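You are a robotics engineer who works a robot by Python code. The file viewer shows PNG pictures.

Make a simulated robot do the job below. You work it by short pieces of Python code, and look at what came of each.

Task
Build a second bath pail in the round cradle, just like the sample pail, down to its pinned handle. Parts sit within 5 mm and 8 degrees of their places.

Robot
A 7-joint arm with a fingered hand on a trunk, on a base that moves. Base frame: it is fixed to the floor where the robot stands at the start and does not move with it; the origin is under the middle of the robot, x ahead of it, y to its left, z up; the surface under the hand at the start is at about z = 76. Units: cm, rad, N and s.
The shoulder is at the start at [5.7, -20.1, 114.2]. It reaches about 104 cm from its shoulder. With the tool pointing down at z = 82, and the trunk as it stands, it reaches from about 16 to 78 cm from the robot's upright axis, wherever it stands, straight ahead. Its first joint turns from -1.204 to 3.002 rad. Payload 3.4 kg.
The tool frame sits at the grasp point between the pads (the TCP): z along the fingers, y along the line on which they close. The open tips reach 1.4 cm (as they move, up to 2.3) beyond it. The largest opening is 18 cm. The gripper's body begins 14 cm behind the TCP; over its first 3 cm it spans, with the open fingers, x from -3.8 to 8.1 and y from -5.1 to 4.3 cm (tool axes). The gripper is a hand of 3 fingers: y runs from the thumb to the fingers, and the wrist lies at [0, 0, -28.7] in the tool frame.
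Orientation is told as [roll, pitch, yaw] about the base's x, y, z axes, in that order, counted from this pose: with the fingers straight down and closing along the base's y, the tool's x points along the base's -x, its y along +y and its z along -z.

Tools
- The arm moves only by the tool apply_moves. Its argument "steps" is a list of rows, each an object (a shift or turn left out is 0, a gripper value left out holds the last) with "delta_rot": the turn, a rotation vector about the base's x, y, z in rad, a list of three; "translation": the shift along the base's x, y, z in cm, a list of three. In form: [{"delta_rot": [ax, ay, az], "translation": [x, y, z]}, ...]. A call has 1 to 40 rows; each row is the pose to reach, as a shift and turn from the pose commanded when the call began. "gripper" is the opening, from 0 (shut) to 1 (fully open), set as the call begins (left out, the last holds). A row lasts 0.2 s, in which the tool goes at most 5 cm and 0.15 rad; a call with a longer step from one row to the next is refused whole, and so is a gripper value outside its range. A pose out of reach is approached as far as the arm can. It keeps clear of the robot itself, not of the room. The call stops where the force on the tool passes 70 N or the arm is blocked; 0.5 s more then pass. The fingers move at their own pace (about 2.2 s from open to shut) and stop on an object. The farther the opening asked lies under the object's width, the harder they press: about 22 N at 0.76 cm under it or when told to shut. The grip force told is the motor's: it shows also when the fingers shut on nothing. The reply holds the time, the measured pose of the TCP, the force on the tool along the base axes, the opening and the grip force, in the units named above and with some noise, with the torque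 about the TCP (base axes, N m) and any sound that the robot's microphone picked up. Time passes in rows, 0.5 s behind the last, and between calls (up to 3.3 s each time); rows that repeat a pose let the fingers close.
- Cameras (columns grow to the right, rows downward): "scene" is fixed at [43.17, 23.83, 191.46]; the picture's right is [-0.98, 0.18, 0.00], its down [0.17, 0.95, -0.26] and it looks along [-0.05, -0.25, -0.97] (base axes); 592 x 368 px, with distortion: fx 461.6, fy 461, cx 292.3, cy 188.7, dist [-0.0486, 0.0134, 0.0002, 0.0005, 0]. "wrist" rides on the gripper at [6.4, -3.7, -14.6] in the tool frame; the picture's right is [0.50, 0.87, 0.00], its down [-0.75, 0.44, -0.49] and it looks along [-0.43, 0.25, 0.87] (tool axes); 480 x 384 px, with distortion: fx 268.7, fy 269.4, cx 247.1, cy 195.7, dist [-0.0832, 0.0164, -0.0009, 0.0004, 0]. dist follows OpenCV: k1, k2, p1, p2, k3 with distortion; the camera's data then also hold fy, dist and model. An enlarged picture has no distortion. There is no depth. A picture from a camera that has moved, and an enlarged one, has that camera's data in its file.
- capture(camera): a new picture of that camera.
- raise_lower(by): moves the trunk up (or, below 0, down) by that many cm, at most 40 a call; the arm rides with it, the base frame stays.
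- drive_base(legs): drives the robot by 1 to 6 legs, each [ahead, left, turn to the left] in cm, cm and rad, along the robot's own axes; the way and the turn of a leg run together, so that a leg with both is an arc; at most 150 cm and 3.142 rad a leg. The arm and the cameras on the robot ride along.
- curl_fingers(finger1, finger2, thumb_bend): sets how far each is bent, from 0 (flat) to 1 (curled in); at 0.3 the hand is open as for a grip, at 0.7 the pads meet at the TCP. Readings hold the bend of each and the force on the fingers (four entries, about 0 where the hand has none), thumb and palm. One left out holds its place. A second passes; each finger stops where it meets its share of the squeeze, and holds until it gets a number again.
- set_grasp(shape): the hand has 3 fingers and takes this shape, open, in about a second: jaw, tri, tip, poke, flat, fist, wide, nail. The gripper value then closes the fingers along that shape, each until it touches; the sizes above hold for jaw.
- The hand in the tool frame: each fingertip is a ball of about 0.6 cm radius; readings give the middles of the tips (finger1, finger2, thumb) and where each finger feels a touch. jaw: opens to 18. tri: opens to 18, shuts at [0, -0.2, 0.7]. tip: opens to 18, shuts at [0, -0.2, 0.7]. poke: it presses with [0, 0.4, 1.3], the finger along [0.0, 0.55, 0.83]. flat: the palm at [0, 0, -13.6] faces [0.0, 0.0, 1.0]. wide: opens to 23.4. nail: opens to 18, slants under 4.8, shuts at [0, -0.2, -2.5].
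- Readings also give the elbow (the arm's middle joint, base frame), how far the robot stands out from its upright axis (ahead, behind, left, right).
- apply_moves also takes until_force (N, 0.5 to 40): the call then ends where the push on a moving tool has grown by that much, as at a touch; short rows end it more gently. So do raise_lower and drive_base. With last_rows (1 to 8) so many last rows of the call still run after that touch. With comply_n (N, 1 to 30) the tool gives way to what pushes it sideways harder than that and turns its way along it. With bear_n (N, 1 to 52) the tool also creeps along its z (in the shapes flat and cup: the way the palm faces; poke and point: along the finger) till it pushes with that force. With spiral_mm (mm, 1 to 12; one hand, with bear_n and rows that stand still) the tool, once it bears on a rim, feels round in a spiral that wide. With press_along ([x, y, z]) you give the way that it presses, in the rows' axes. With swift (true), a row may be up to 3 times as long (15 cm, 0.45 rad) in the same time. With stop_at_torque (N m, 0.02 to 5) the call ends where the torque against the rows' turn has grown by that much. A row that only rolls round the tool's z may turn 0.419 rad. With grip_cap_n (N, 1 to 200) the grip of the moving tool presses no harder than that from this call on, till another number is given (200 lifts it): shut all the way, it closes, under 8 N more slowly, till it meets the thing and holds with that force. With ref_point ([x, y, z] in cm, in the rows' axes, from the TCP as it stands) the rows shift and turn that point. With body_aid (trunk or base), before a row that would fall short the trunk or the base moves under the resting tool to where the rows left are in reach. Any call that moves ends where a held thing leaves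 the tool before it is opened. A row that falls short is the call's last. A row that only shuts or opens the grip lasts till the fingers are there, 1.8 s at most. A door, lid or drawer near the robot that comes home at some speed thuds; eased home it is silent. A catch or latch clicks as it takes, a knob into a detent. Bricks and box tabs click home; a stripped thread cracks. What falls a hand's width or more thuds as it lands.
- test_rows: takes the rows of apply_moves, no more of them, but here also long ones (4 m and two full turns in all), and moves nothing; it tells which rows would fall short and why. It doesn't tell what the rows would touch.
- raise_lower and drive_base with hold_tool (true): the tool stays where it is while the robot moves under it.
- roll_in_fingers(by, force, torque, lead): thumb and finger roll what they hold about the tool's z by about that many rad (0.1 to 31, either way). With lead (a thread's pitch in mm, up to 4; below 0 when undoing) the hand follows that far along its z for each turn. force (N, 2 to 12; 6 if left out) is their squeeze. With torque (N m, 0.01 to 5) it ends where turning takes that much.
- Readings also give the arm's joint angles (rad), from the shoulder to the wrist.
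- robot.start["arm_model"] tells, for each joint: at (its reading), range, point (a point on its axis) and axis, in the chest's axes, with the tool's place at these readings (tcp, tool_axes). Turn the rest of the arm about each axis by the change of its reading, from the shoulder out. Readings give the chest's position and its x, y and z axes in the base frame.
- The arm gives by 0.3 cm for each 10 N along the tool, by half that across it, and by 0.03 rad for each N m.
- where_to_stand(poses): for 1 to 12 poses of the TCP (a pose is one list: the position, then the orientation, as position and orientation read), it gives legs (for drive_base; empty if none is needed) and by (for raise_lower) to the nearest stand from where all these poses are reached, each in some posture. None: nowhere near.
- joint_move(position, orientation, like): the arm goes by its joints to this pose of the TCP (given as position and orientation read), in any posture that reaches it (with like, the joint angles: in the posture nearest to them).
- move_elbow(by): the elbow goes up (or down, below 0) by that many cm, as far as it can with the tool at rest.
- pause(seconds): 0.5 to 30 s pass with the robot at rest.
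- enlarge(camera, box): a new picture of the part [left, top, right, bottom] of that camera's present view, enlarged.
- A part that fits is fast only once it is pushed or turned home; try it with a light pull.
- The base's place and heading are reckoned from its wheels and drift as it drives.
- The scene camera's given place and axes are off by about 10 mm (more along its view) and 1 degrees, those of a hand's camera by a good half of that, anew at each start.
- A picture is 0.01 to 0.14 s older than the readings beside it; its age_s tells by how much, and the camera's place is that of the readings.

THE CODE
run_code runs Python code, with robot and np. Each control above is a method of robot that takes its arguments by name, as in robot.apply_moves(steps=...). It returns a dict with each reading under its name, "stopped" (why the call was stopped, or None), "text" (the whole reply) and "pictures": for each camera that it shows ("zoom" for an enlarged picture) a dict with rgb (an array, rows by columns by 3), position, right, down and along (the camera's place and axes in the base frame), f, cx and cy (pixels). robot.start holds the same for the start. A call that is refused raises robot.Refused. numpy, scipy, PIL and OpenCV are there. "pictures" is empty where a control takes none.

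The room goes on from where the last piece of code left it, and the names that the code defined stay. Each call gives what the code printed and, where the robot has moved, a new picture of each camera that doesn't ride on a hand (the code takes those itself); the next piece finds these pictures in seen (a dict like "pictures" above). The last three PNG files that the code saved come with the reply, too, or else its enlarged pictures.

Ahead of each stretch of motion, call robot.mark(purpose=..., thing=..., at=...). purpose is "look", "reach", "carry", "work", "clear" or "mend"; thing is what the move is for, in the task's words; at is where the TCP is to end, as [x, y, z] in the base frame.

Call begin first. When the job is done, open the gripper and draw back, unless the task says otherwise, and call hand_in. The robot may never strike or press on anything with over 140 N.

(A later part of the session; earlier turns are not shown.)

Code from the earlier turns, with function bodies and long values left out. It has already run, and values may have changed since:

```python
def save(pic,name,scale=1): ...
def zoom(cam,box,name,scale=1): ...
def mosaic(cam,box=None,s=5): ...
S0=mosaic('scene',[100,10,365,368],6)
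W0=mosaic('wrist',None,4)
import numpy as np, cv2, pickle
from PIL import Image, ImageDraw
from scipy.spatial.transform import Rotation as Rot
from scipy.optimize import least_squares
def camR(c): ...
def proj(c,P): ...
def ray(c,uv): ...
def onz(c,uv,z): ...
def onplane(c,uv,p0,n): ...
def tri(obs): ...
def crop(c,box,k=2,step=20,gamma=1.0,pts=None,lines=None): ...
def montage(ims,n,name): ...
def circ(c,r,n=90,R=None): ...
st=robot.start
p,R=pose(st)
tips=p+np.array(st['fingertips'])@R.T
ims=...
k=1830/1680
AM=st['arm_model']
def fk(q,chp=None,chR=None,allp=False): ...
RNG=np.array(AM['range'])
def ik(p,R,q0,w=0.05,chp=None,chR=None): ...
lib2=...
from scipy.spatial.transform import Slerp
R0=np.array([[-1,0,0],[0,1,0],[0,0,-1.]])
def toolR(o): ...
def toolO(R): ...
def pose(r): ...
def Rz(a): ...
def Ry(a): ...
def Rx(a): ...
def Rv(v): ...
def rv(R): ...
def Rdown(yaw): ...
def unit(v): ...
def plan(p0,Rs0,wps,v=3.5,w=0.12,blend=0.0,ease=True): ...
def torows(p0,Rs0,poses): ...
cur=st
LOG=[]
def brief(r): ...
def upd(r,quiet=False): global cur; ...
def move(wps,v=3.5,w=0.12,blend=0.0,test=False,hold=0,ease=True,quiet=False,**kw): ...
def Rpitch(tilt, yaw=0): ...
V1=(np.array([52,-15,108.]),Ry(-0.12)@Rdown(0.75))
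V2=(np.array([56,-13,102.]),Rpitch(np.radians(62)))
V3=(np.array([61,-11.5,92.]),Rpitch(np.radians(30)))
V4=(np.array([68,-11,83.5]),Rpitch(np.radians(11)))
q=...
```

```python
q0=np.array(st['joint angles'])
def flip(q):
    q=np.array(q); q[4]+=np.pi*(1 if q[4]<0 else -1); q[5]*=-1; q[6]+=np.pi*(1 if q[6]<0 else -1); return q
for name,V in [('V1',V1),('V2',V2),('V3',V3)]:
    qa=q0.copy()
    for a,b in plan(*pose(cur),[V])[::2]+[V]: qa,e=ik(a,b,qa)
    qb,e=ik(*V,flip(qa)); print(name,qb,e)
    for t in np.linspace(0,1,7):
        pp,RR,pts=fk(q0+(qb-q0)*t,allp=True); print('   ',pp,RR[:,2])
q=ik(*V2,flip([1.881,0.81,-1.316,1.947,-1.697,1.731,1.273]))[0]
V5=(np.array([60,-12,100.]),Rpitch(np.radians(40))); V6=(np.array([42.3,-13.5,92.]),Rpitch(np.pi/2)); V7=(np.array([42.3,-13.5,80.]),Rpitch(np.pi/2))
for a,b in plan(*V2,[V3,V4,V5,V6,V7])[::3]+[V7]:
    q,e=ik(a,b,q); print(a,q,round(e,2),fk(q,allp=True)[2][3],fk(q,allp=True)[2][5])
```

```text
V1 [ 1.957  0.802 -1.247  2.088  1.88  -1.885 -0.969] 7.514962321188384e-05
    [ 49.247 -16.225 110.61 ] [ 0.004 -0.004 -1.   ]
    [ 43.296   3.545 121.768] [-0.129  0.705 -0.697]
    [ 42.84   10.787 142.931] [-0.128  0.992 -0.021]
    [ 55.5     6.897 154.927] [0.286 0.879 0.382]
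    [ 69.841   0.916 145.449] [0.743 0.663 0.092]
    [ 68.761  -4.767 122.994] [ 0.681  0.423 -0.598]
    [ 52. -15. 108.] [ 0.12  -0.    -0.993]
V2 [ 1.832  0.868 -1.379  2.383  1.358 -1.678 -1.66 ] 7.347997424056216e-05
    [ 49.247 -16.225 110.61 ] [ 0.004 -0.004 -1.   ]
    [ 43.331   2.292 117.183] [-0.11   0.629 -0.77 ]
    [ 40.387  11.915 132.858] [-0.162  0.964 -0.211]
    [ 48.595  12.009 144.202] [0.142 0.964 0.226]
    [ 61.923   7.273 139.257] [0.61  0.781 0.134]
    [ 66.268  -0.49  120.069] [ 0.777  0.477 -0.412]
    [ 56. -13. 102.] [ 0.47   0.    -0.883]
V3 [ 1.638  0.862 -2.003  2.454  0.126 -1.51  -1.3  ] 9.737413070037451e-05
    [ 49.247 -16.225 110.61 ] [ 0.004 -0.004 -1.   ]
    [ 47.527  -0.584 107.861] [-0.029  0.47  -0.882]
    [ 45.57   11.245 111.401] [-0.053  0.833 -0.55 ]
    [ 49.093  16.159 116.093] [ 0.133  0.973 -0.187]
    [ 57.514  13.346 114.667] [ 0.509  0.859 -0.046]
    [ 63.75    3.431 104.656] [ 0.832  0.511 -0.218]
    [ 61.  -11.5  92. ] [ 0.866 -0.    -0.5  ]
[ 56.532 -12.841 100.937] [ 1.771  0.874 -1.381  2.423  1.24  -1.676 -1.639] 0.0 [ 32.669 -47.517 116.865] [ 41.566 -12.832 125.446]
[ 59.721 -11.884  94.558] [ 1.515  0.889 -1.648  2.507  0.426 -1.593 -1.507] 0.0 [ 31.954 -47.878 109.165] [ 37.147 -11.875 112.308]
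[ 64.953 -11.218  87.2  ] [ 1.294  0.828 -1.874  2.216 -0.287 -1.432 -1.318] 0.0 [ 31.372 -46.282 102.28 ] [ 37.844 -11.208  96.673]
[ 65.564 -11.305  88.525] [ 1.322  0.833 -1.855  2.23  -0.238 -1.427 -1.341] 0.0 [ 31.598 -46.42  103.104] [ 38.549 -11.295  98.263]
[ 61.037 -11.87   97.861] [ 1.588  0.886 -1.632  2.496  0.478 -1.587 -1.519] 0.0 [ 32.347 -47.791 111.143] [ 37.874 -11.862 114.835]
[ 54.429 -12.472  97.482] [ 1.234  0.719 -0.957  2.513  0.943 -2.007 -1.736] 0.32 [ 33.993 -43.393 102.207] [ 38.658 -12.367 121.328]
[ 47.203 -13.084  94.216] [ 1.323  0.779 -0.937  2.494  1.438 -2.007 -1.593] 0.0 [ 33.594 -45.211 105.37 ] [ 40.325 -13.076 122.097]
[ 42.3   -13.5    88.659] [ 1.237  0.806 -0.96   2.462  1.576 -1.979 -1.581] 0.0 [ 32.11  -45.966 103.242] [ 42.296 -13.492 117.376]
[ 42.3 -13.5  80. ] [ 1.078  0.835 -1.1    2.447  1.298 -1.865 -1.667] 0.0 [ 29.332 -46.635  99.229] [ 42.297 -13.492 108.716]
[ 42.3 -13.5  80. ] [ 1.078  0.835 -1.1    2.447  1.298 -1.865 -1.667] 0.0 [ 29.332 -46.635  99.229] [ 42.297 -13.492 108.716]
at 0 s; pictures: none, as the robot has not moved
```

```python
def fkfull(q,chp=None,chR=None):
    if chp is None: chp=np.array(st['chest position']); chR=np.array(st['chest axes']).T
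    T=np.eye(4); pts=[]; axs=[]
    for i in range(7):
        a=unit(AM['axis'][i]); pnt=np.array(AM['point'][i])
        pts.append(chp+chR@(T[:3,:3]@pnt+T[:3,3])); axs.append(chR@T[:3,:3]@a)
        Ri=Rv(a*(q[i]-AM['at'][i])); Ti=np.eye(4); Ti[:3,:3]=Ri; Ti[:3,3]=pnt-Ri@pnt
        T=T@Ti
    pts=np.array(pts); axs=np.array(axs)
    fe=pts[4]+axs[4]*((pts[5]-pts[4])@axs[4])
    return pts,axs,fe
rng=np.random.default_rng(0)
def allik(V,n=60,dz=0,dx=0):
    chp=np.array(st['chest position'])+[dx,0,dz]; chR=np.array(st['chest axes']).T
    out=[]
    for i in range(n):
        q,e=ik(*V,rng.uniform(RNG[:,0],RNG[:,1]),w=0.01,chp=chp,chR=chR)
        if e<0.1:
            pts,axs,fe=fkfull(q,chp,chR); out.append((q,pts[3],fe,pts[5]))
    out.sort(key=lambda o:(np.sign(o[0][5]),o[1][2]))
    return out
for o in allik(V4,70): print(o[0].round(2),'elbow',o[1].round(0),'fore end',o[2].round(1),'wrist',o[3].round(1))
```

```text
[ 0.06 -0.16 -0.3   1.98 -0.57 -0.62 -2.78] elbow [  6. -13.  76.] fore end [39.4 -4.8 86.7] wrist [ 39.8 -11.   89. ]
[ 0.16  0.21 -0.55  1.95 -0.72 -0.78 -2.25] elbow [ 10. -26.  76.] fore end [38.8 -6.8 83.9] wrist [ 39.8 -11.   89. ]
[ 0.05 -0.23 -0.26  1.99 -0.52 -0.6  -2.89] elbow [  6. -10.  77.] fore end [39.5 -4.6 87.4] wrist [ 39.8 -11.   89. ]
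[ 0.23  0.34 -0.66  1.95 -0.74 -0.86 -2.08] elbow [ 12. -31.  78.] fore end [38.7 -7.7 83.3] wrist [ 39.8 -11.   89. ]
[ 0.25  0.37 -0.69  1.95 -0.74 -0.88 -2.04] elbow [ 13. -32.  78.] fore end [38.7 -8.  83.2] wrist [ 39.8 -11.   89. ]
[ 0.6   0.68 -1.17  1.96 -0.68 -1.13 -1.61] elbow [ 22. -42.  86.] fore end [ 38.6 -10.7  82.5] wrist [ 39.8 -11.   89. ]
[ 1.29  0.75 -2.01  1.99 -0.5  -1.39 -1.11] elbow [ 33. -44. 101.] fore end [ 38.7 -13.9  83.1] wrist [ 39.8 -11.   89. ]
[ 1.31  0.75 -2.03  1.99 -0.49 -1.4  -1.1 ] elbow [ 33. -44. 102.] fore end [ 38.7 -14.   83.2] wrist [ 39.8 -11.   89. ]
[ 1.34  0.74 -2.06  1.99 -0.48 -1.41 -1.08] elbow [ 34. -44. 102.] fore end [ 38.7 -14.1  83.2] wrist [ 39.8 -11.   89. ]
[ 1.54  0.66 -2.32  2.01 -0.4  -1.47 -0.91] elbow [ 37. -42. 107.] fore end [ 38.8 -15.1  83.8] wrist [ 39.8 -11.   89. ]
[ 1.73  0.54 -2.57  2.03 -0.3  -1.53 -0.7 ] elbow [ 40. -38. 113.] fore end [ 39.  -16.1  84.8] wrist [ 39.8 -11.   89. ]
[ 0.18  0.27 -0.28  2.14  2.86  0.83  0.52] elbow [ 11. -30.  77.] fore end [ 40.4 -16.7  92.2] wrist [ 39.8 -11.   89. ]
[ 0.18  0.27 -0.28  2.14  2.86  0.83  0.52] elbow [ 11. -30.  77.] fore end [ 40.4 -16.7  92.2] wrist [ 39.8 -11.   89. ]
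[ 0.18  0.27 -0.28  2.14  2.86  0.83  0.52] elbow [ 11. -30.  77.] fore end [ 40.4 -16.7  92.2] wrist [ 39.8 -11.   89. ]
[ 0.18  0.27 -0.28  2.14  2.86  0.83  0.52] elbow [ 11. -30.  77.] fore end [ 40.4 -16.7  92.2] wrist [ 39.8 -11.   89. ]
[ 0.04 -0.4   0.19  2.03 -2.86  0.57 -0.65] elbow [ 6. -6. 78.] fore end [ 39.  -16.4  84.9] wrist [ 39.8 -11.1  88.9]
[ 0.04 -0.4   0.19  2.03 -2.86  0.57 -0.65] elbow [ 6. -6. 78.] fore end [ 39.  -16.4  84.9] wrist [ 39.8 -11.1  88.9]
[ 0.04 -0.4   0.19  2.03 -2.86  0.57 -0.65] elbow [ 6. -6. 78.] fore end [ 39.  -16.4  84.9] wrist [ 39.8 -11.1  88.9]
[ 0.04 -0.4   0.19  2.03 -2.86  0.57 -0.65] elbow [ 6. -6. 78.] fore end [ 39.  -16.4  84.9] wrist [ 39.8 -11.1  88.9]
[ 0.04 -0.4   0.19  2.03 -2.86  0.57 -0.65] elbow [ 6. -6. 78.] fore end [ 39.  -16.4  84.9] wrist [ 39.8 -11.1  88.9]
[ 0.04 -0.4   0.19  2.03 -2.86  0.57 -0.65] elbow [ 6. -6. 78.] fore end [ 39.  -16.4  84.9] wrist [ 39.8 -11.1  88.9]
[ 0.04 -0.4   0.19  2.03 -2.86  0.57 -0.65] elbow [ 6. -6. 78.] fore end [ 39.  -16.4  84.9] wrist [ 39.8 -11.1  88.9]
[ 0.04 -0.4   0.19  2.03 -2.86  0.57 -0.65] elbow [ 6. -6. 78.] fore end [ 39.  -16.4  84.9] wrist [ 39.8 -11.1  88.9]
[ 0.04 -0.4   0.19  2.03 -2.86  0.57 -0.65] elbow [ 6. -6. 78.] fore end [ 39.  -16.4  84.9] wrist [ 39.8 -11.1  88.9]
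[ 0.04 -0.4   0.19  2.03 -2.86  0.57 -0.65] elbow [ 6. -6. 78.] fore end [ 39.  -16.4  84.9] wrist [ 39.8 -11.1  88.9]
[ 0.04 -0.4   0.19  2.03 -2.86  0.57 -0.65] elbow [ 6. -6. 78.] fore end [ 39.  -16.4  84.9] wrist [ 39.8 -11.1  88.9]
[ 0.24  0.38 -0.38  2.15  2.82  0.9   0.68] elbow [ 13. -33.  79.] fore end [ 40.6 -16.2  93.1] wrist [ 39.8 -11.   89. ]
[ 0.24  0.39 -0.39  2.15  2.82  0.9   0.69] elbow [ 13. -33.  79.] fore end [ 40.6 -16.1  93.1] wrist [ 39.8 -11.   89. ]
[ 0.78  0.76 -1.08  2.16  2.78  1.23  1.33] elbow [ 25. -44.  91.] fore end [ 41.  -12.6  95.3] wrist [ 39.8 -11.   89. ]
[ 0.98  0.79 -1.31  2.15  2.8   1.3   1.47] elbow [ 28. -45.  96.] fore end [ 41.1 -11.7  95.5] wrist [ 39.8 -11.   89. ]
[ 1.06  0.79 -1.4   2.15  2.81  1.33  1.52] elbow [ 30. -45.  97.] fore end [ 41.1 -11.3  95.5] wrist [ 39.8 -11.   89. ]
[ 1.17  0.78 -1.53  2.15  2.83  1.36  1.61] elbow [ 31. -45. 100.] fore end [ 41.1 -10.8  95.5] wrist [ 39.8 -11.   89. ]
[ 1.27  0.77 -1.64  2.14  2.85  1.39  1.68] elbow [ 33. -44. 102.] fore end [ 41.1 -10.3  95.5] wrist [ 39.8 -11.   89. ]
[ 1.3   0.76 -1.68  2.14  2.86  1.4   1.7 ] elbow [ 33. -44. 102.] fore end [ 41.1 -10.1  95.4] wrist [ 39.8 -11.   89. ]
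[ 1.3   0.76 -1.68  2.14  2.86  1.4   1.7 ] elbow [ 33. -44. 102.] fore end [ 41.1 -10.1  95.4] wrist [ 39.8 -11.   89. ]
[ 1.3   0.76 -1.68  2.14  2.86  1.4   1.7 ] elbow [ 33. -44. 102.] fore end [ 41.1 -10.1  95.4] wrist [ 39.8 -11.   89. ]
at 0 s; pictures: none, as the robot has not moved
```

```python
def Rlay(al): return Rx(np.pi/2-al)@Rdown(np.pi)
print(Rlay(0.3))
V1=(np.array([57,-16,107.]),Rdown(0.8))
V2=(np.array([68,-11,98.]),Rdown(np.pi/2))
VL=(np.array([42.3,-19.5,81.]),Rlay(np.radians(17)))
t=move([V1,V2,(np.array([68,-11,90.]),Rdown(np.pi/2)),V2,(np.array([50,-17,100.]),Rlay(np.radians(55))),(VL[0]+[0,0,8],VL[1]),VL],v=4.9,w=0.148,test=True)
robot.mark(purpose='reach',thing='bottom disc of the pail',at=[68.3,-11,89.5])
r=move([V1],gripper=0.3)
print(r['fingertips'],r['joint angles'])
def wmos(box=None,s=4):
    m=mosaic('wrist',box,s)
    ps=[robot.capture(camera='wrist') for i in range(2)]
    m['tcp']=pose(cur); m['q']=cur['joint angles']; m['tips']=cur['fingertips']
    return m,ps
W1,ps=wmos()
print(ps[0].keys(),ps[0]['text']); print([ (x['pictures']['wrist']['position'],x['pictures']['wrist']['along']) for x in ps],W1['position'],W1['along'])
save(W1,'W1.png')
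```

```text
[[ 1.    -0.     0.   ]
 [-0.    -0.296  0.955]
 [-0.    -0.955 -0.296]]
33 would fall short: row 27, 28, 29, 30, 31, 32, 33 (row 27: joint 3, 7 at its end (1 is at the shoulder); short by 0.9 cm and 1.99 rad; another posture of the arm reaches the last pose; with body_aid the robot looks for a place from which the rows are in reach)
fingertips at the last pose, as now bent (base frame): [[50.5, -20.1, 76.3], [33.9, -20.1, 76.3], [42.2, -15.9, 90.1]]
t=3.1 p [56.99, -15.79, 107.11] o [-0.001, -0.001, 0.797] F [-0.2, -0.3, -0.3] M [-0.02, 0.0, 0.0] w 5.37 ff 0.0 [0.0, 0.1, 0.0, 0.0, 0.1, 0.0]  
    joints allow a turn about the tool's z of [1.396, -4.538]
[[2.92, 1.6, 0.66], [-2.89, 1.55, 0.77], [-0.05, -3.25, 0.75]] [1.888, 0.681, -1.389, 1.452, -1.436, 1.906, 1.583]
dict_keys(['stopped', 'text', 'taken', 'pictures']) taken
[(array([ 55.03, -22.74, 121.73]), array([ 0.121,  0.477, -0.87 ])), (array([ 55.03, -22.74, 121.73]), array([ 0.121,  0.477, -0.87 ]))] [ 55.03 -22.74 121.73] [ 0.121  0.477 -0.87 ]
at 3 s; pictures: scene
```

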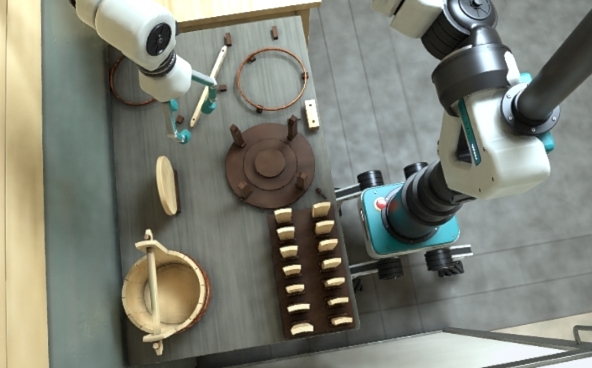

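View /workdir/runs/start0/W1.png

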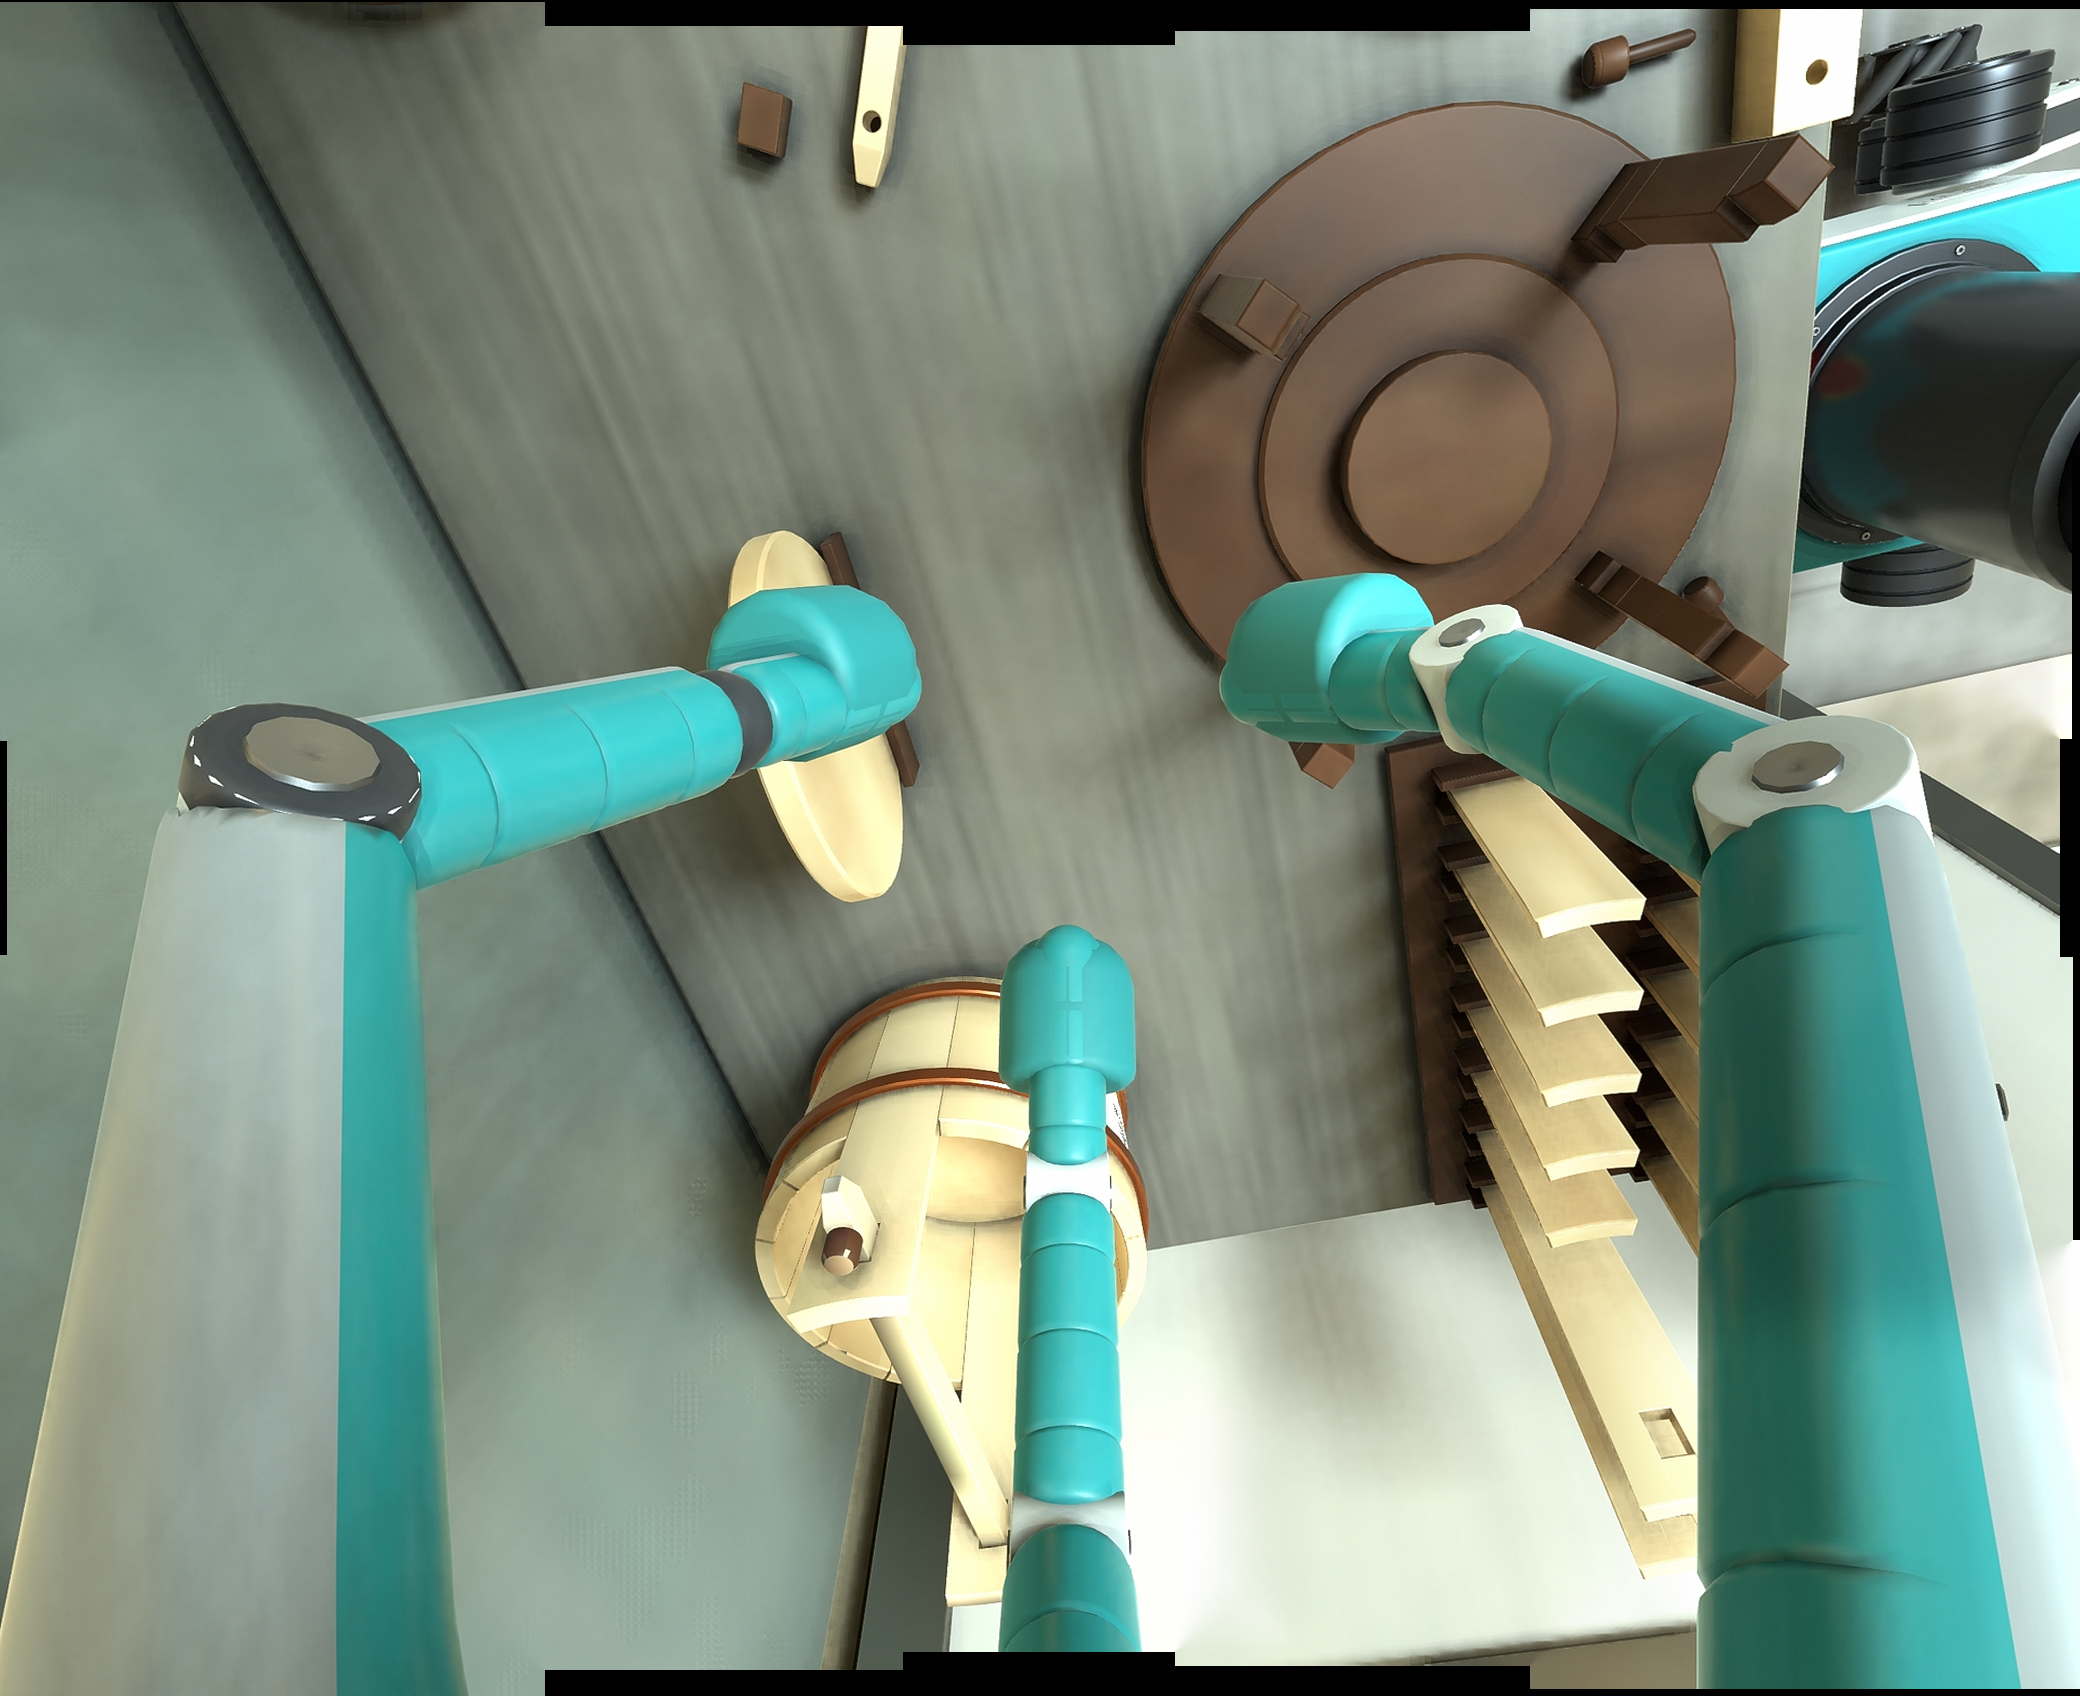

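```python
lib3='''
from scipy.ndimage import map_coordinates, gaussian_filter
def corr(c,x):
    """camera with correction x=(rot3,trans3[,fscale]) in its own axes"""
    R=camR(c); R2=R@Rv(x[:3]); d=dict(c)
    d['position']=np.asarray(c['position'])+R@np.asarray(x[3:6]); d['right'],d['down'],d['along']=R2.T
    if len(x)>6: d['f']=c['f']*(1+x[6])
    return d
def prep(c):
    if 'g' not in c:
        a=np.sqrt(c['rgb'].astype(np.float32)/255)
        c['g']=cv2.GaussianBlur(a,(0,0),0.9)
    return c['g']
def findedge(c,uv,nrm,rad,minG=0.006,sig=None,pol=0):
    g=prep(c); t=np.stack([-nrm[:,1],nrm[:,0]],-1); s=np.arange(-rad-1,rad+1.01,0.5)
    prof=0
    for a in (-2,-1,0,1,2):
        X=(uv[:,None,:]+s[None,:,None]*nrm[:,None,:]+a*t[:,None,:]).astype(np.float32)
        prof=prof+cv2.remap(g,X[...,0],X[...,1],cv2.INTER_LINEAR,borderValue=0)/5
    dv=prof[:,2:]-prof[:,:-2]
    G=np.linalg.norm(dv,axis=-1); s=s[1:-1]
    if pol: G=G*(pol*dv.sum(-1)>0)
    pk=np.zeros_like(G,bool); pk[:,1:-1]=(G[:,1:-1]>=G[:,:-2])&(G[:,1:-1]>G[:,2:])
    sc=np.sqrt(G)*pk*np.exp(-0.5*(s/(sig or rad))**2)
    i=sc.argmax(1); k=np.arange(len(i)); i=np.clip(i,1,len(s)-2)
    a,b,cc=G[k,i-1],G[k,i],G[k,i+1]; den=a-2*b+cc
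    off=s[i]+0.5*np.clip(0.5*(a-cc)/np.where(np.abs(den)>1e-9,den,-1e-9),-1,1)
    H,W=g.shape[:2]
    teal=((prof[...,1]-prof[...,0]>0.10)&(prof[...,2]-prof[...,0]>0.10)).any(1)
    ok=(sc.max(1)>0)&(b>minG)&(uv[:,0]>5)&(uv[:,1]>5)&(uv[:,0]<W-5)&(uv[:,1]<H-5)&(prof.sum(-1).min(1)>0.03)&~teal
    return uv+off[:,None]*nrm,ok,b
def seg(a,b,n=4,m=0.18):
    a=np.asarray(a,float); b=np.asarray(b,float); t=np.linspace(m,1-m,n)[:,None]
    return a+(b-a)*t, np.repeat(unit(b-a+1e-9)[None],n,0)
def circs(c,r,n=60,R=None):
    t=np.arange(n)*2*np.pi/n; N=np.stack([np.cos(t),np.sin(t),0*t],-1); T=np.stack([-np.sin(t),np.cos(t),0*t],-1)
    if R is not None: N=N@R.T; T=T@R.T
    return np.asarray(c)+r*N,T
def match(c,P,T,rad,**kw):
    uv=proj(c,P); t=proj(c,P+0.01*T)-uv; t/=np.linalg.norm(t,axis=1,keepdims=True)+1e-12
    n=np.stack([-t[:,1],t[:,0]],-1)
    e,ok,g=findedge(c,uv,n,rad,**kw)
    ok&=((P-c['position'])@np.asarray(c['along']))>1
    return e,n,ok
'''
open('lib3.py','w').write(lib3); exec(lib3)
CN='cx cy phi Rb zb Rr zr Rp zp hw r1 z1 r2 r3 z2 z3 r4 r5 z4 r6'.split()
C0=dict(cx=42.3,cy=-13.5,phi=np.pi/4,Rb=11.6,zb=77,Rr=6.9,zr=77.3,Rp=3.85,zp=79,hw=.72,r1=8.2,z1=78.2,r2=8.8,r3=9.1,z2=79.5,z3=85,r4=9.7,r5=10,z4=86.6,r6=11.3)
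def postpts(c,k):
    a=c['phi']+k*np.pi/2; er=np.array([np.cos(a),np.sin(a),0]); et=np.array([-np.sin(a),np.cos(a),0])
    pr=[(c['r1'],c['zb']),(c['r1'],c['z1']),(c['r2'],c['z1']),(c['r3'],c['z2']),(c['r3'],c['z3']),(c['r4'],c['z3']),(c['r5'],c['z4']),(c['r6'],c['z4']),(c['r6'],c['zb'])]
    return np.array([[np.array([c['cx'],c['cy'],z])+r*er+s*c['hw']*et for s in(-1,1)] for r,z in pr]),er,et
# posts: k=0 C(+x+y), 1 D(-x+y), 2 B(-x-y), 3 A(+x-y); (post, profile index, side, pixel); side None = middle
man={'S0':[(3,7,0,(916.3,801)),(3,7,1,(895,827.3)),(3,6,1,(919.3,844)),(3,6,0,(941,817.7)),(3,4,1,(940.3,868)),(3,4,0,(960.7,841.7)),(3,5,1,(931,859.7)),(3,5,0,(951,835.3)),(3,1,1,(973,939)),(3,1,0,(993,915)),(3,2,1,(964.3,932.7)),(3,2,0,(984,909.7)),(3,0,1,(976.7,951.7)),(3,0,0,(996.7,926.7)),(3,3,1,(958,921.3)),(3,3,0,(978.3,896.3)),
 (2,7,1,(1275.3,746)),(2,7,0,(1303.3,764.3)),(2,6,0,(1285.7,787)),(2,6,1,(1258,769)),(2,8,0,(1303,860)),(2,0,0,(1267,906)),(0,'t',None,(887*k,1077*k)),(1,'t',None,(1232*k,1021*k))],
 'W0':[(3,7,0,(949,447)),(3,6,0,(983.7,438)),(3,6,1,(996.3,481.3)),(3,7,1,(961.3,490.3)),(1,6,1,(1586.7,273.7)),(1,7,1,(1627.7,262.7)),(1,7,0,(1628.3,310)),(1,6,0,(1587,321.7)),
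 (1,5,1,(1558.5,275.5)),(1,4,1,(1543,280)),(1,4,0,(1544,326.5)),(1,3,1,(1478.5,278)),(1,2,1,(1462,278)),(1,1,1,(1450,281.5)),(1,0,1,(1438.3,281.3)),(1,0,0,(1440,320.5)),(0,'t',None,(1324,678)),(3,1,0,(1034,393.5))],
 'W1':[(3,'t',None,(1270,314)),(2,'t',None,(1795,170)),(0,'t',None,(1329,765)),(1,'t',None,(1762,674))]}
VIEWS={'S0':S0,'W0':W0,'W1':W1}
def unpack(x):
    c=dict(zip(CN,x[:20])); xs=x[20:26]; xw=x[26:32]
    return c,xs,xw
def cams(x):
    c,xs,xw=unpack(x); return {n:corr(v,xs if n[0]=='S' else xw) for n,v in VIEWS.items()}
def prior(x):
    c,xs,xw=unpack(x)
    return np.r_[xs[:3]/0.012,xs[3:]/np.array([.7,.7,1.2]),xw[:3]/0.007,xw[3:]/0.4,(x[:20]-np.array([C0[n] for n in CN]))/5]
def fman(x):
    c,xs,xw=unpack(x); cm=cams(x); res=[]
    for n,L in man.items():
        for kk,i,s,uv in L:
            P=postpts(c,kk)[0]; P=P[6:8].mean((0,1)) if i=='t' else P[i,s]
            res+=list((proj(cm[n],P)-uv)/(1.5 if i=='t' else 0.8))
    for n,uv in [('S0',(1046*k,950*k)),('W0',(1242,356)),('W1',(1449,457))]: res+=list((proj(cm[n],[c['cx'],c['cy'],c['zp']])-uv)/4)
    return np.r_[res,prior(x)]
x=np.r_[[C0[n] for n in CN],np.zeros(12)]
s=least_squares(fman,x); x=s.x; print({n:round(v,2) for n,v in unpack(x)[0].items()},x[20:],np.abs(s.fun).max(),s.cost)
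def cradle_edges(c,campos,vis=None):
    P=[];T=[];V=[]
    for r,z in [('Rb','zb'),('Rr','zr'),('Rp','zp')]:
        a,b=circs([c['cx'],c['cy'],c[z]],c[r],72); P.append(a);T.append(b)
        N=(a-[c['cx'],c['cy'],c[z]]); V.append(np.ones(72,bool))
    for kk in range(4):
        Q,er,et=postpts(c,kk)
        fn=[]
        for i in range(8):
            d=Q[i+1,0]-Q[i,0]; n=np.cross(d,et); n=n if i else n
            fn.append(n@(campos-Q[i].mean(0))>0.5*np.linalg.norm(n))
        for i in range(9):
            a,b=seg(Q[i,0],Q[i,1],3,.25); P.append(a);T.append(b)
            conv=i in(1,4,6,7); f1=fn[i-1] if i>0 else fn[0]; f2=fn[i] if i<8 else fn[7]
            V.append(np.full(3,((f1 or f2) if conv else (f1 and f2)) and (i>3 or fn[3])))
        for sd,sg in((0,-1),(1,1)):
            sv=sg*et@(campos-Q[4,sd])>0
            for i in range(8):
                n=8 if i in(3,7) else 2
                a,b=seg(Q[i,sd],Q[i+1,sd],n,.15 if n>2 else .33); P.append(a);T.append(b); V.append(np.full(n,sv or (fn[i] and (i>3 or fn[3]))))
    return np.vstack(P),np.vstack(T),np.concatenate(V)
def showcr(cm,n,box,kk=1):
    c=unpack(x)[0]; P,T,V=cradle_edges(c,cm[n]['position']); im=crop(cm[n],box,kk,0,.7); d=ImageDraw.Draw(im)
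    for u in proj(cm[n],P[V]): X,Y=(u-box[:2])*kk; d.ellipse([X-1,Y-1,X+1,Y+1],fill=(0,255,0))
    return im
cm=cams(x); montage([showcr(cm,'S0',[830,730,1450,1350]),showcr(cm,'W1',[1130,90,1850,800])],2,'a.png')
```

```text
{'cx': np.float64(42.45), 'cy': np.float64(-12.91), 'phi': np.float64(0.77), 'Rb': np.float64(11.6), 'zb': np.float64(76.51), 'Rr': np.float64(6.9), 'zr': np.float64(77.3), 'Rp': np.float64(3.85), 'zp': np.float64(78.13), 'hw': np.float64(0.7), 'r1': np.float64(8.29), 'z1': np.float64(78.02), 'r2': np.float64(8.77), 'r3': np.float64(8.93), 'z2': np.float64(79.34), 'z3': np.float64(85.59), 'r4': np.float64(9.43), 'r5': np.float64(9.75), 'z4': np.float64(86.97), 'r6': np.float64(10.98)} [-0.01  -0.005  0.     0.548 -0.237  1.353  0.004  0.001  0.003 -0.121 -0.268 -0.303] 3.7426131514946803 34.07560538688287
at 3 s; pictures: a.png
```

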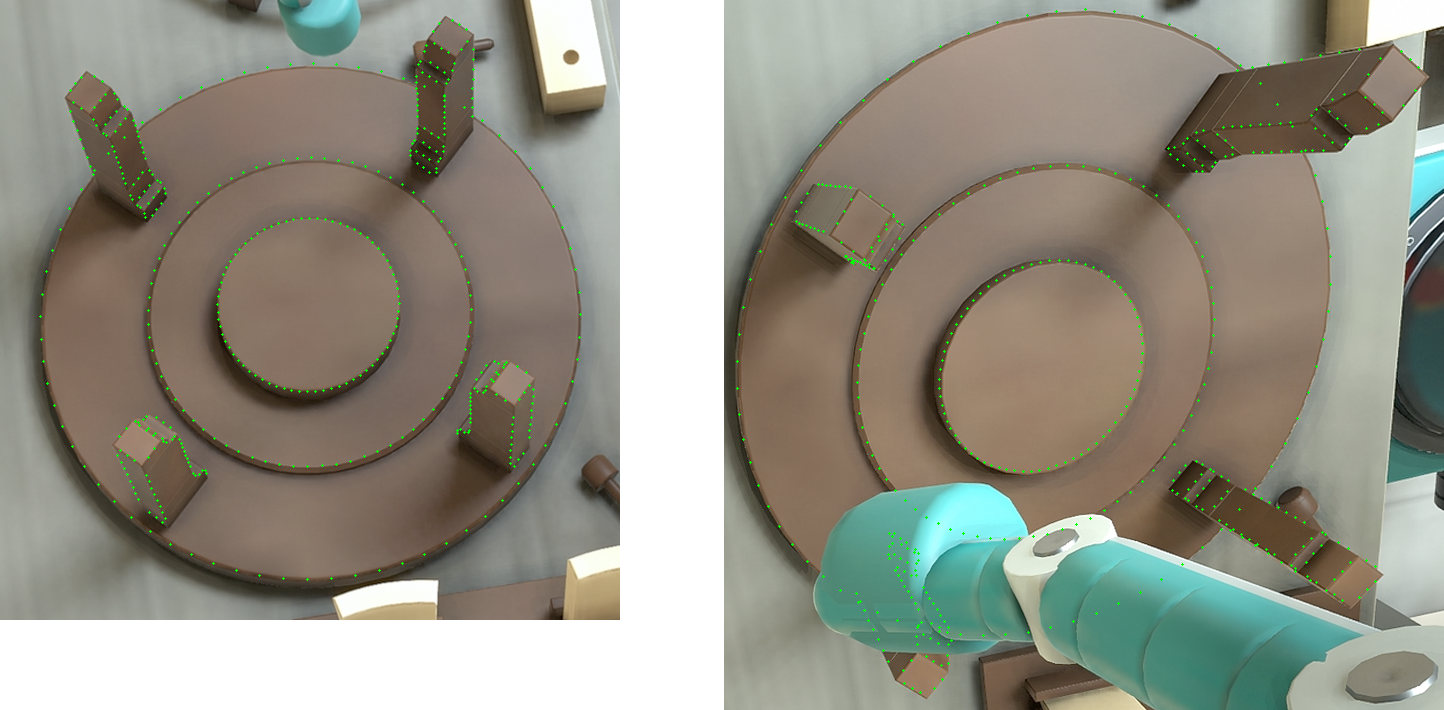

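```python
VL=(np.array([42.4,-19,81.]),Rlay(np.radians(17)))
last=None
for o in allik(VL,60):
    if last is None or np.abs(o[0]-last).max()>0.15: print(o[0].round(2),'elbow',o[1].round(0),'fore end',o[2].round(1),'wrist',o[3].round(1))
    last=o[0]
cm=cams(x)
print(cur['chest position'],cur['elbow'])
S1=mosaic('scene',[100,0,335,130],4); save(S1,'a.png')
```

```text
[ 0.1   0.46  0.39  1.98  1.88 -1.85  2.03] elbow [  8. -38.  80.] fore end [ 39.4 -44.7  95.1] wrist [ 42.4 -46.5  89.4]
[-0.    0.92  0.1   1.96  2.18 -1.39  1.82] elbow [  6. -51.  91.] fore end [ 40.8 -44.6  95.5] wrist [ 42.4 -46.5  89.4]
[ 0.02  1.08 -0.04  1.94  2.31 -1.25  1.71] elbow [  7. -54.  96.] fore end [ 41.5 -44.5  95.7] wrist [ 42.4 -46.5  89.4]
[ 0.19  1.27 -0.35  1.91  2.51 -1.11  1.55] elbow [ 10. -56. 102.] fore end [ 42.5 -44.5  95.7] wrist [ 42.4 -46.5  89.4]
[ 0.49  1.36 -0.72  1.89  2.64 -1.05  1.44] elbow [ 12. -57. 106.] fore end [ 43.3 -44.5  95.7] wrist [ 42.4 -46.5  89.4]
[ 1.3   1.4  -1.63  1.86  2.84 -1.    1.26] elbow [ 15. -57. 110.] fore end [ 44.4 -44.6  95.4] wrist [ 42.4 -46.5  89.4]
[ 1.8   0.01  2.41  1.6  -1.63 -2.01  0.05] elbow [ 44. -23. 116.] fore end [ 49.  -46.4  89.7] wrist [ 42.4 -46.5  89.4]
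[ 1.9   0.13  2.57  1.6  -1.77 -1.84  0.07] elbow [ 43. -27. 119.] fore end [ 49.  -46.3  89.8] wrist [ 42.4 -46.5  89.4]
[-0.97  2.19  0.2   1.71 -2.69 -1.09  0.62] elbow [ 28. -51. 122.] fore end [ 47.8 -45.3  93.1] wrist [ 42.4 -46.5  89.4]
[-1.03  2.57 -0.14  1.64 -2.24 -1.36  0.29] elbow [ 36. -41. 124.] fore end [ 48.8 -45.9  91.2] wrist [ 42.4 -46.5  89.4]
[ 0.18  0.34  0.42  1.6  -1.52  2.01 -1.47] elbow [ 11. -34.  79.] fore end [ 43.1 -48.4  83.1] wrist [ 42.4 -46.5  89.4]
[ 0.04  0.83 -0.04  1.62 -1.03  1.48 -1.63] elbow [  7. -48.  88.] fore end [ 42.  -48.4  83.1] wrist [ 42.4 -46.5  89.4]
[ 0.13  1.18 -0.47  1.67 -0.66  1.19 -1.88] elbow [  9. -55.  98.] fore end [ 40.4 -48.3  83.3] wrist [ 42.4 -46.5  89.4]
[ 0.61  1.37 -1.17  1.73 -0.35  1.06 -2.12] elbow [ 12. -57. 105.] fore end [ 38.9 -48.1  84. ] wrist [ 42.4 -46.5  89.4]
[ 0.8   1.38 -1.39  1.74 -0.3   1.04 -2.16] elbow [ 13. -57. 107.] fore end [ 38.7 -48.1  84.1] wrist [ 42.4 -46.5  89.4]
[ 1.15  1.4  -1.8   1.76 -0.2   1.02 -2.24] elbow [ 14. -57. 109.] fore end [ 38.3 -48.   84.4] wrist [ 42.4 -46.5  89.4]
[ 1.33  1.39 -2.    1.77 -0.16  1.01 -2.28] elbow [ 14. -57. 109.] fore end [ 38.1 -47.9  84.6] wrist [ 42.4 -46.5  89.4]
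[ 1.55  1.37 -2.26  1.78 -0.1   1.   -2.33] elbow [ 15. -57. 111.] fore end [ 37.8 -47.9  84.8] wrist [ 42.4 -46.5  89.4]
[-1.15  1.87  0.33  1.82  0.12  0.98 -2.52] elbow [ 19. -56. 115.] fore end [ 37.  -47.6  85.7] wrist [ 42.4 -46.5  89.4]
[1.84 0.01 2.38 1.98 1.32 1.98 2.8 ] elbow [ 44. -23. 117.] fore end [ 36.2 -45.8  91.5] wrist [ 42.4 -46.5  89.4]
[-1.    2.01  0.07  1.86  0.33  1.01 -2.71] elbow [ 22. -55. 119.] fore end [ 36.4 -47.3  86.7] wrist [ 42.4 -46.5  89.4]
[1.99 0.23 2.57 1.98 1.18 1.69 2.89] elbow [ 42. -31. 123.] fore end [ 36. -46.  91.] wrist [ 42.4 -46.5  89.4]
[3.34, -0.55, 116.7] [35.93, -41.95, 124.11]
at 3 s; pictures: a.png
```

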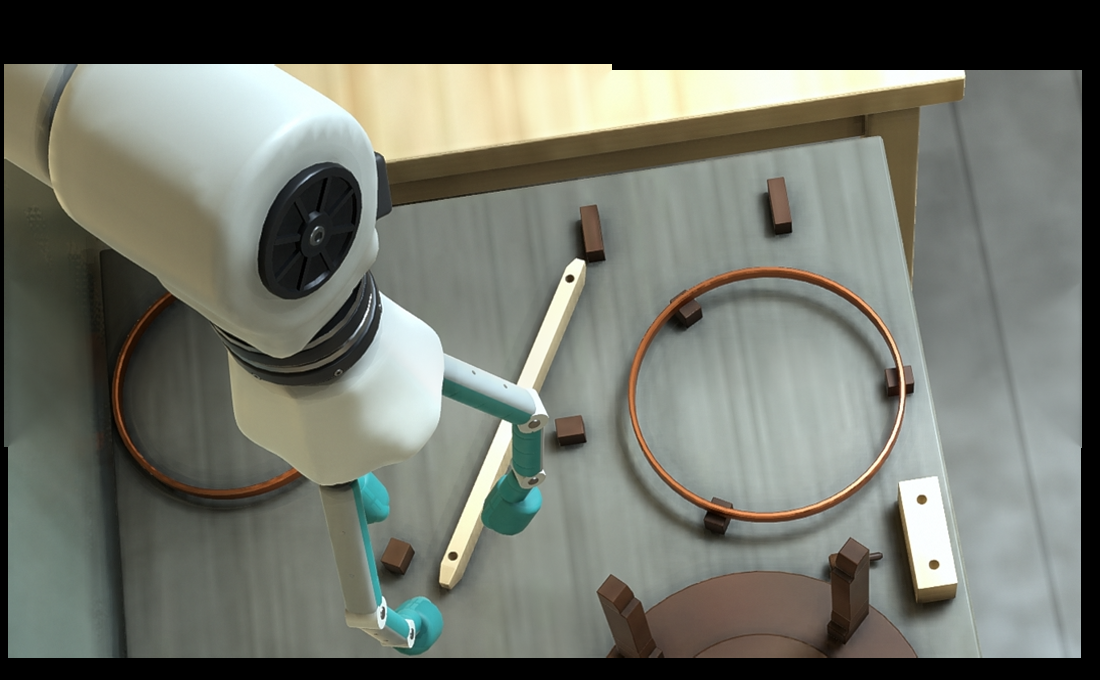

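```python
def test(wps,v=12,w=0.4,blend=0):
    p0,Rs0=pose(cur); ps=plan(p0,Rs0,wps,v,w,blend,False); t=robot.test_rows(steps=torows(p0,Rs0,ps)); return len(ps),t['text'].split('\n')[0]
pre=[V2,(np.array([68,-11,89.5]),Rdown(np.pi/2)),(np.array([68,-11,96]),Rdown(np.pi/2))]
for al in [20,25,30,35,40]:
    a=np.radians(al); zt=77.2+12.5*np.sin(a)
    VL=(np.array([42.4,-19,zt]),Rlay(a)); VE=(np.array([42.4,-20.5,79.5]),Rlay(a))
    for name,mid in [('direct',[(VL[0]+[0,0,10],VL[1])]),('yawfirst',[(np.array([52,-22,104.]),Rdown(np.pi)),(VL[0]+[0,0,10],VL[1])]),('out',[(np.array([56,-26,100.]),Rlay(np.radians(60))),(VL[0]+[0,-2,10],VL[1])])]:
        print(al,name,test(pre+mid+[VL,VE]))
```

```text
20 direct (9, 'every row is in reach')
20 yawfirst (12, 'every row is in reach')
20 out (11, 'every row is in reach')
25 direct (9, 'every row is in reach')
25 yawfirst (12, 'every row is in reach')
25 out (10, 'every row is in reach')
30 direct (9, 'every row is in reach')
30 yawfirst (11, 'every row is in reach')
30 out (10, 'every row is in reach')
35 direct (9, 'every row is in reach')
35 yawfirst (11, 'every row is in reach')
35 out (10, 'every row is in reach')
40 direct (9, 'every row is in reach')
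40 yawfirst (11, 'every row is in reach')
40 out (10, 'every row is in reach')
at 3 s; pictures: scene
```

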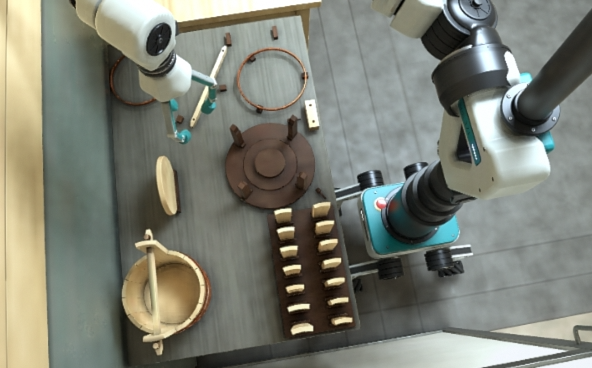

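```python
V2=(np.array([68,-11,97.]),Rdown(np.pi/2))
r=move([V2]); print(r['joint angles'],r['elbow'],r['chest position'])
def wm(box=None,s=4):
    m=mosaic('wrist',box,s); m['tcp']=pose(cur); m['q']=cur['joint angles']; m['tips']=cur['fingertips']; return m
W2=wm()
for W in (W1,W2): print((W['position']-W['tcp'][0])@W['tcp'][1], W['tcp'][1].T@camR(W))
im=Image.fromarray(W2['rgb']).resize((1040,848),Image.LANCZOS); im.save('a.png')
```

```text
t=5.2 p [67.87, -10.98, 96.83] o [0.003, 0.0, 1.57] F [0.3, -0.2, -0.1] M [-0.01, 0.0, 0.0] w 5.37 ff 0.2 [0.0, 0.0, 0.0, 0.1, 0.1, 0.0]  
    joints allow a turn about the tool's z of [2.269, -3.491]
[1.773, 0.442, -1.508, 1.052, -1.546, 1.716, 0.616] [40.56, -33.77, 120.89] [3.34, -0.42, 117.01]
[  6.326  -3.47  -14.623] [[ 0.499 -0.755 -0.425]
 [ 0.867  0.433  0.248]
 [-0.003 -0.492  0.87 ]]
[  6.207  -3.581 -14.671] [[ 0.501 -0.755 -0.424]
 [ 0.866  0.436  0.246]
 [-0.001 -0.49   0.872]]
at 5 s; pictures: scene, a.png
```

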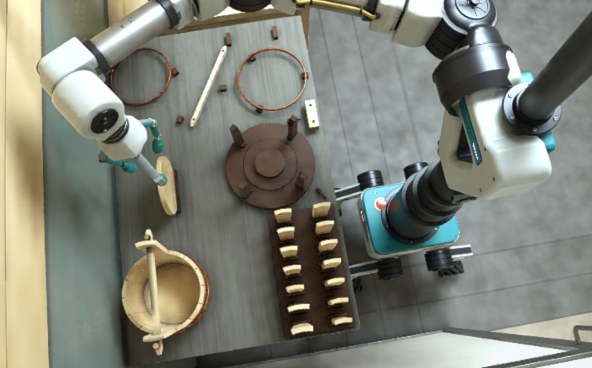

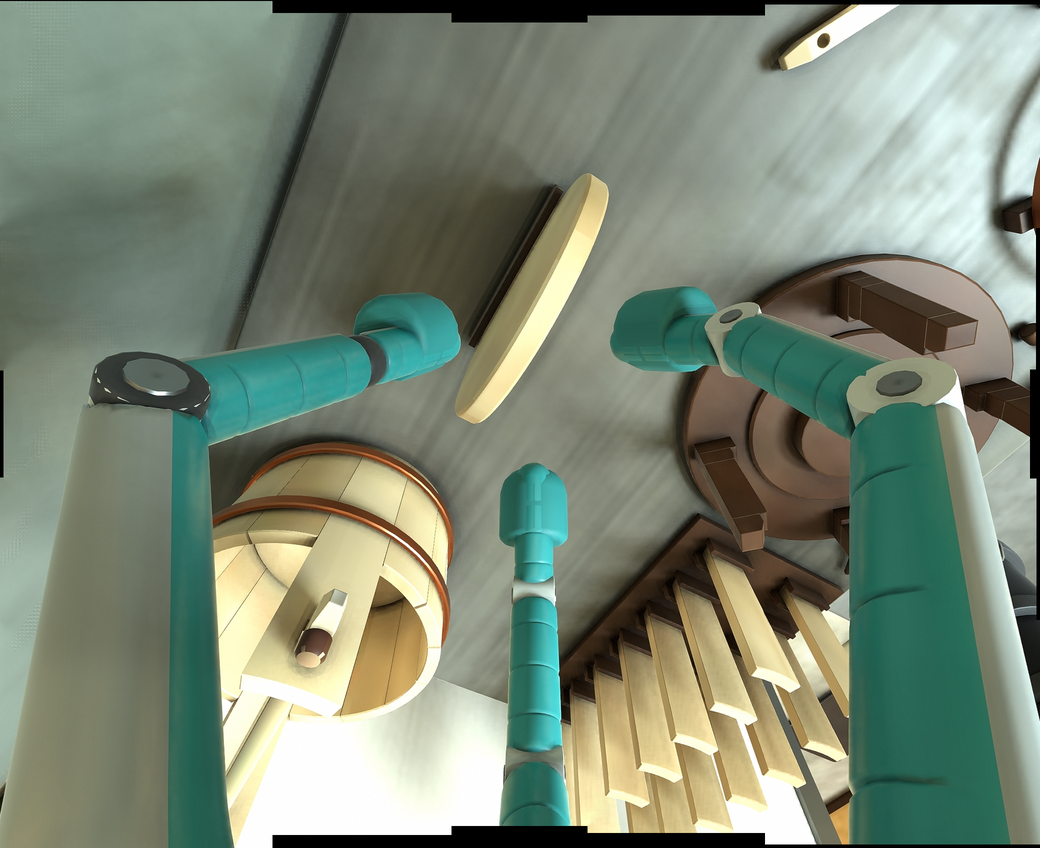

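```python
VIEWS['W2']=W2
cm=cams(x)
ties={'hole':{'S0':(623.5*k,710.5*k),'W0':(706,547),'W1':(872,121),'W2':(1647,81)},
'rackL':{'S0':(1030*k,1241*k),'W0':(1426,571),'W1':(1386,750),'W2':(1398,1027)},
'earA':{'S0':(297*k,1399*k),'W0':(1265,1353),'W1':(786,1315),'W2':(488,1350)},
'earB':{'S0':(413*k,1381*k),'W0':(1340,1296),'W1':(908,1297),'W2':(684,1404)},
'st1':{'S0':(1068*k,1218*k),'W0':(1614,640),'W1':(1536,920),'W2':(1502,1340)}}
ims=[]
for n,d in ties.items():
    for v,uv in d.items(): ims.append(crop(VIEWS[v],[uv[0]-25,uv[1]-20,uv[0]+25,uv[1]+20],5,10,.8))
montage(ims,4,'a.png')
```

```text
at 5 s; pictures: a.png
```

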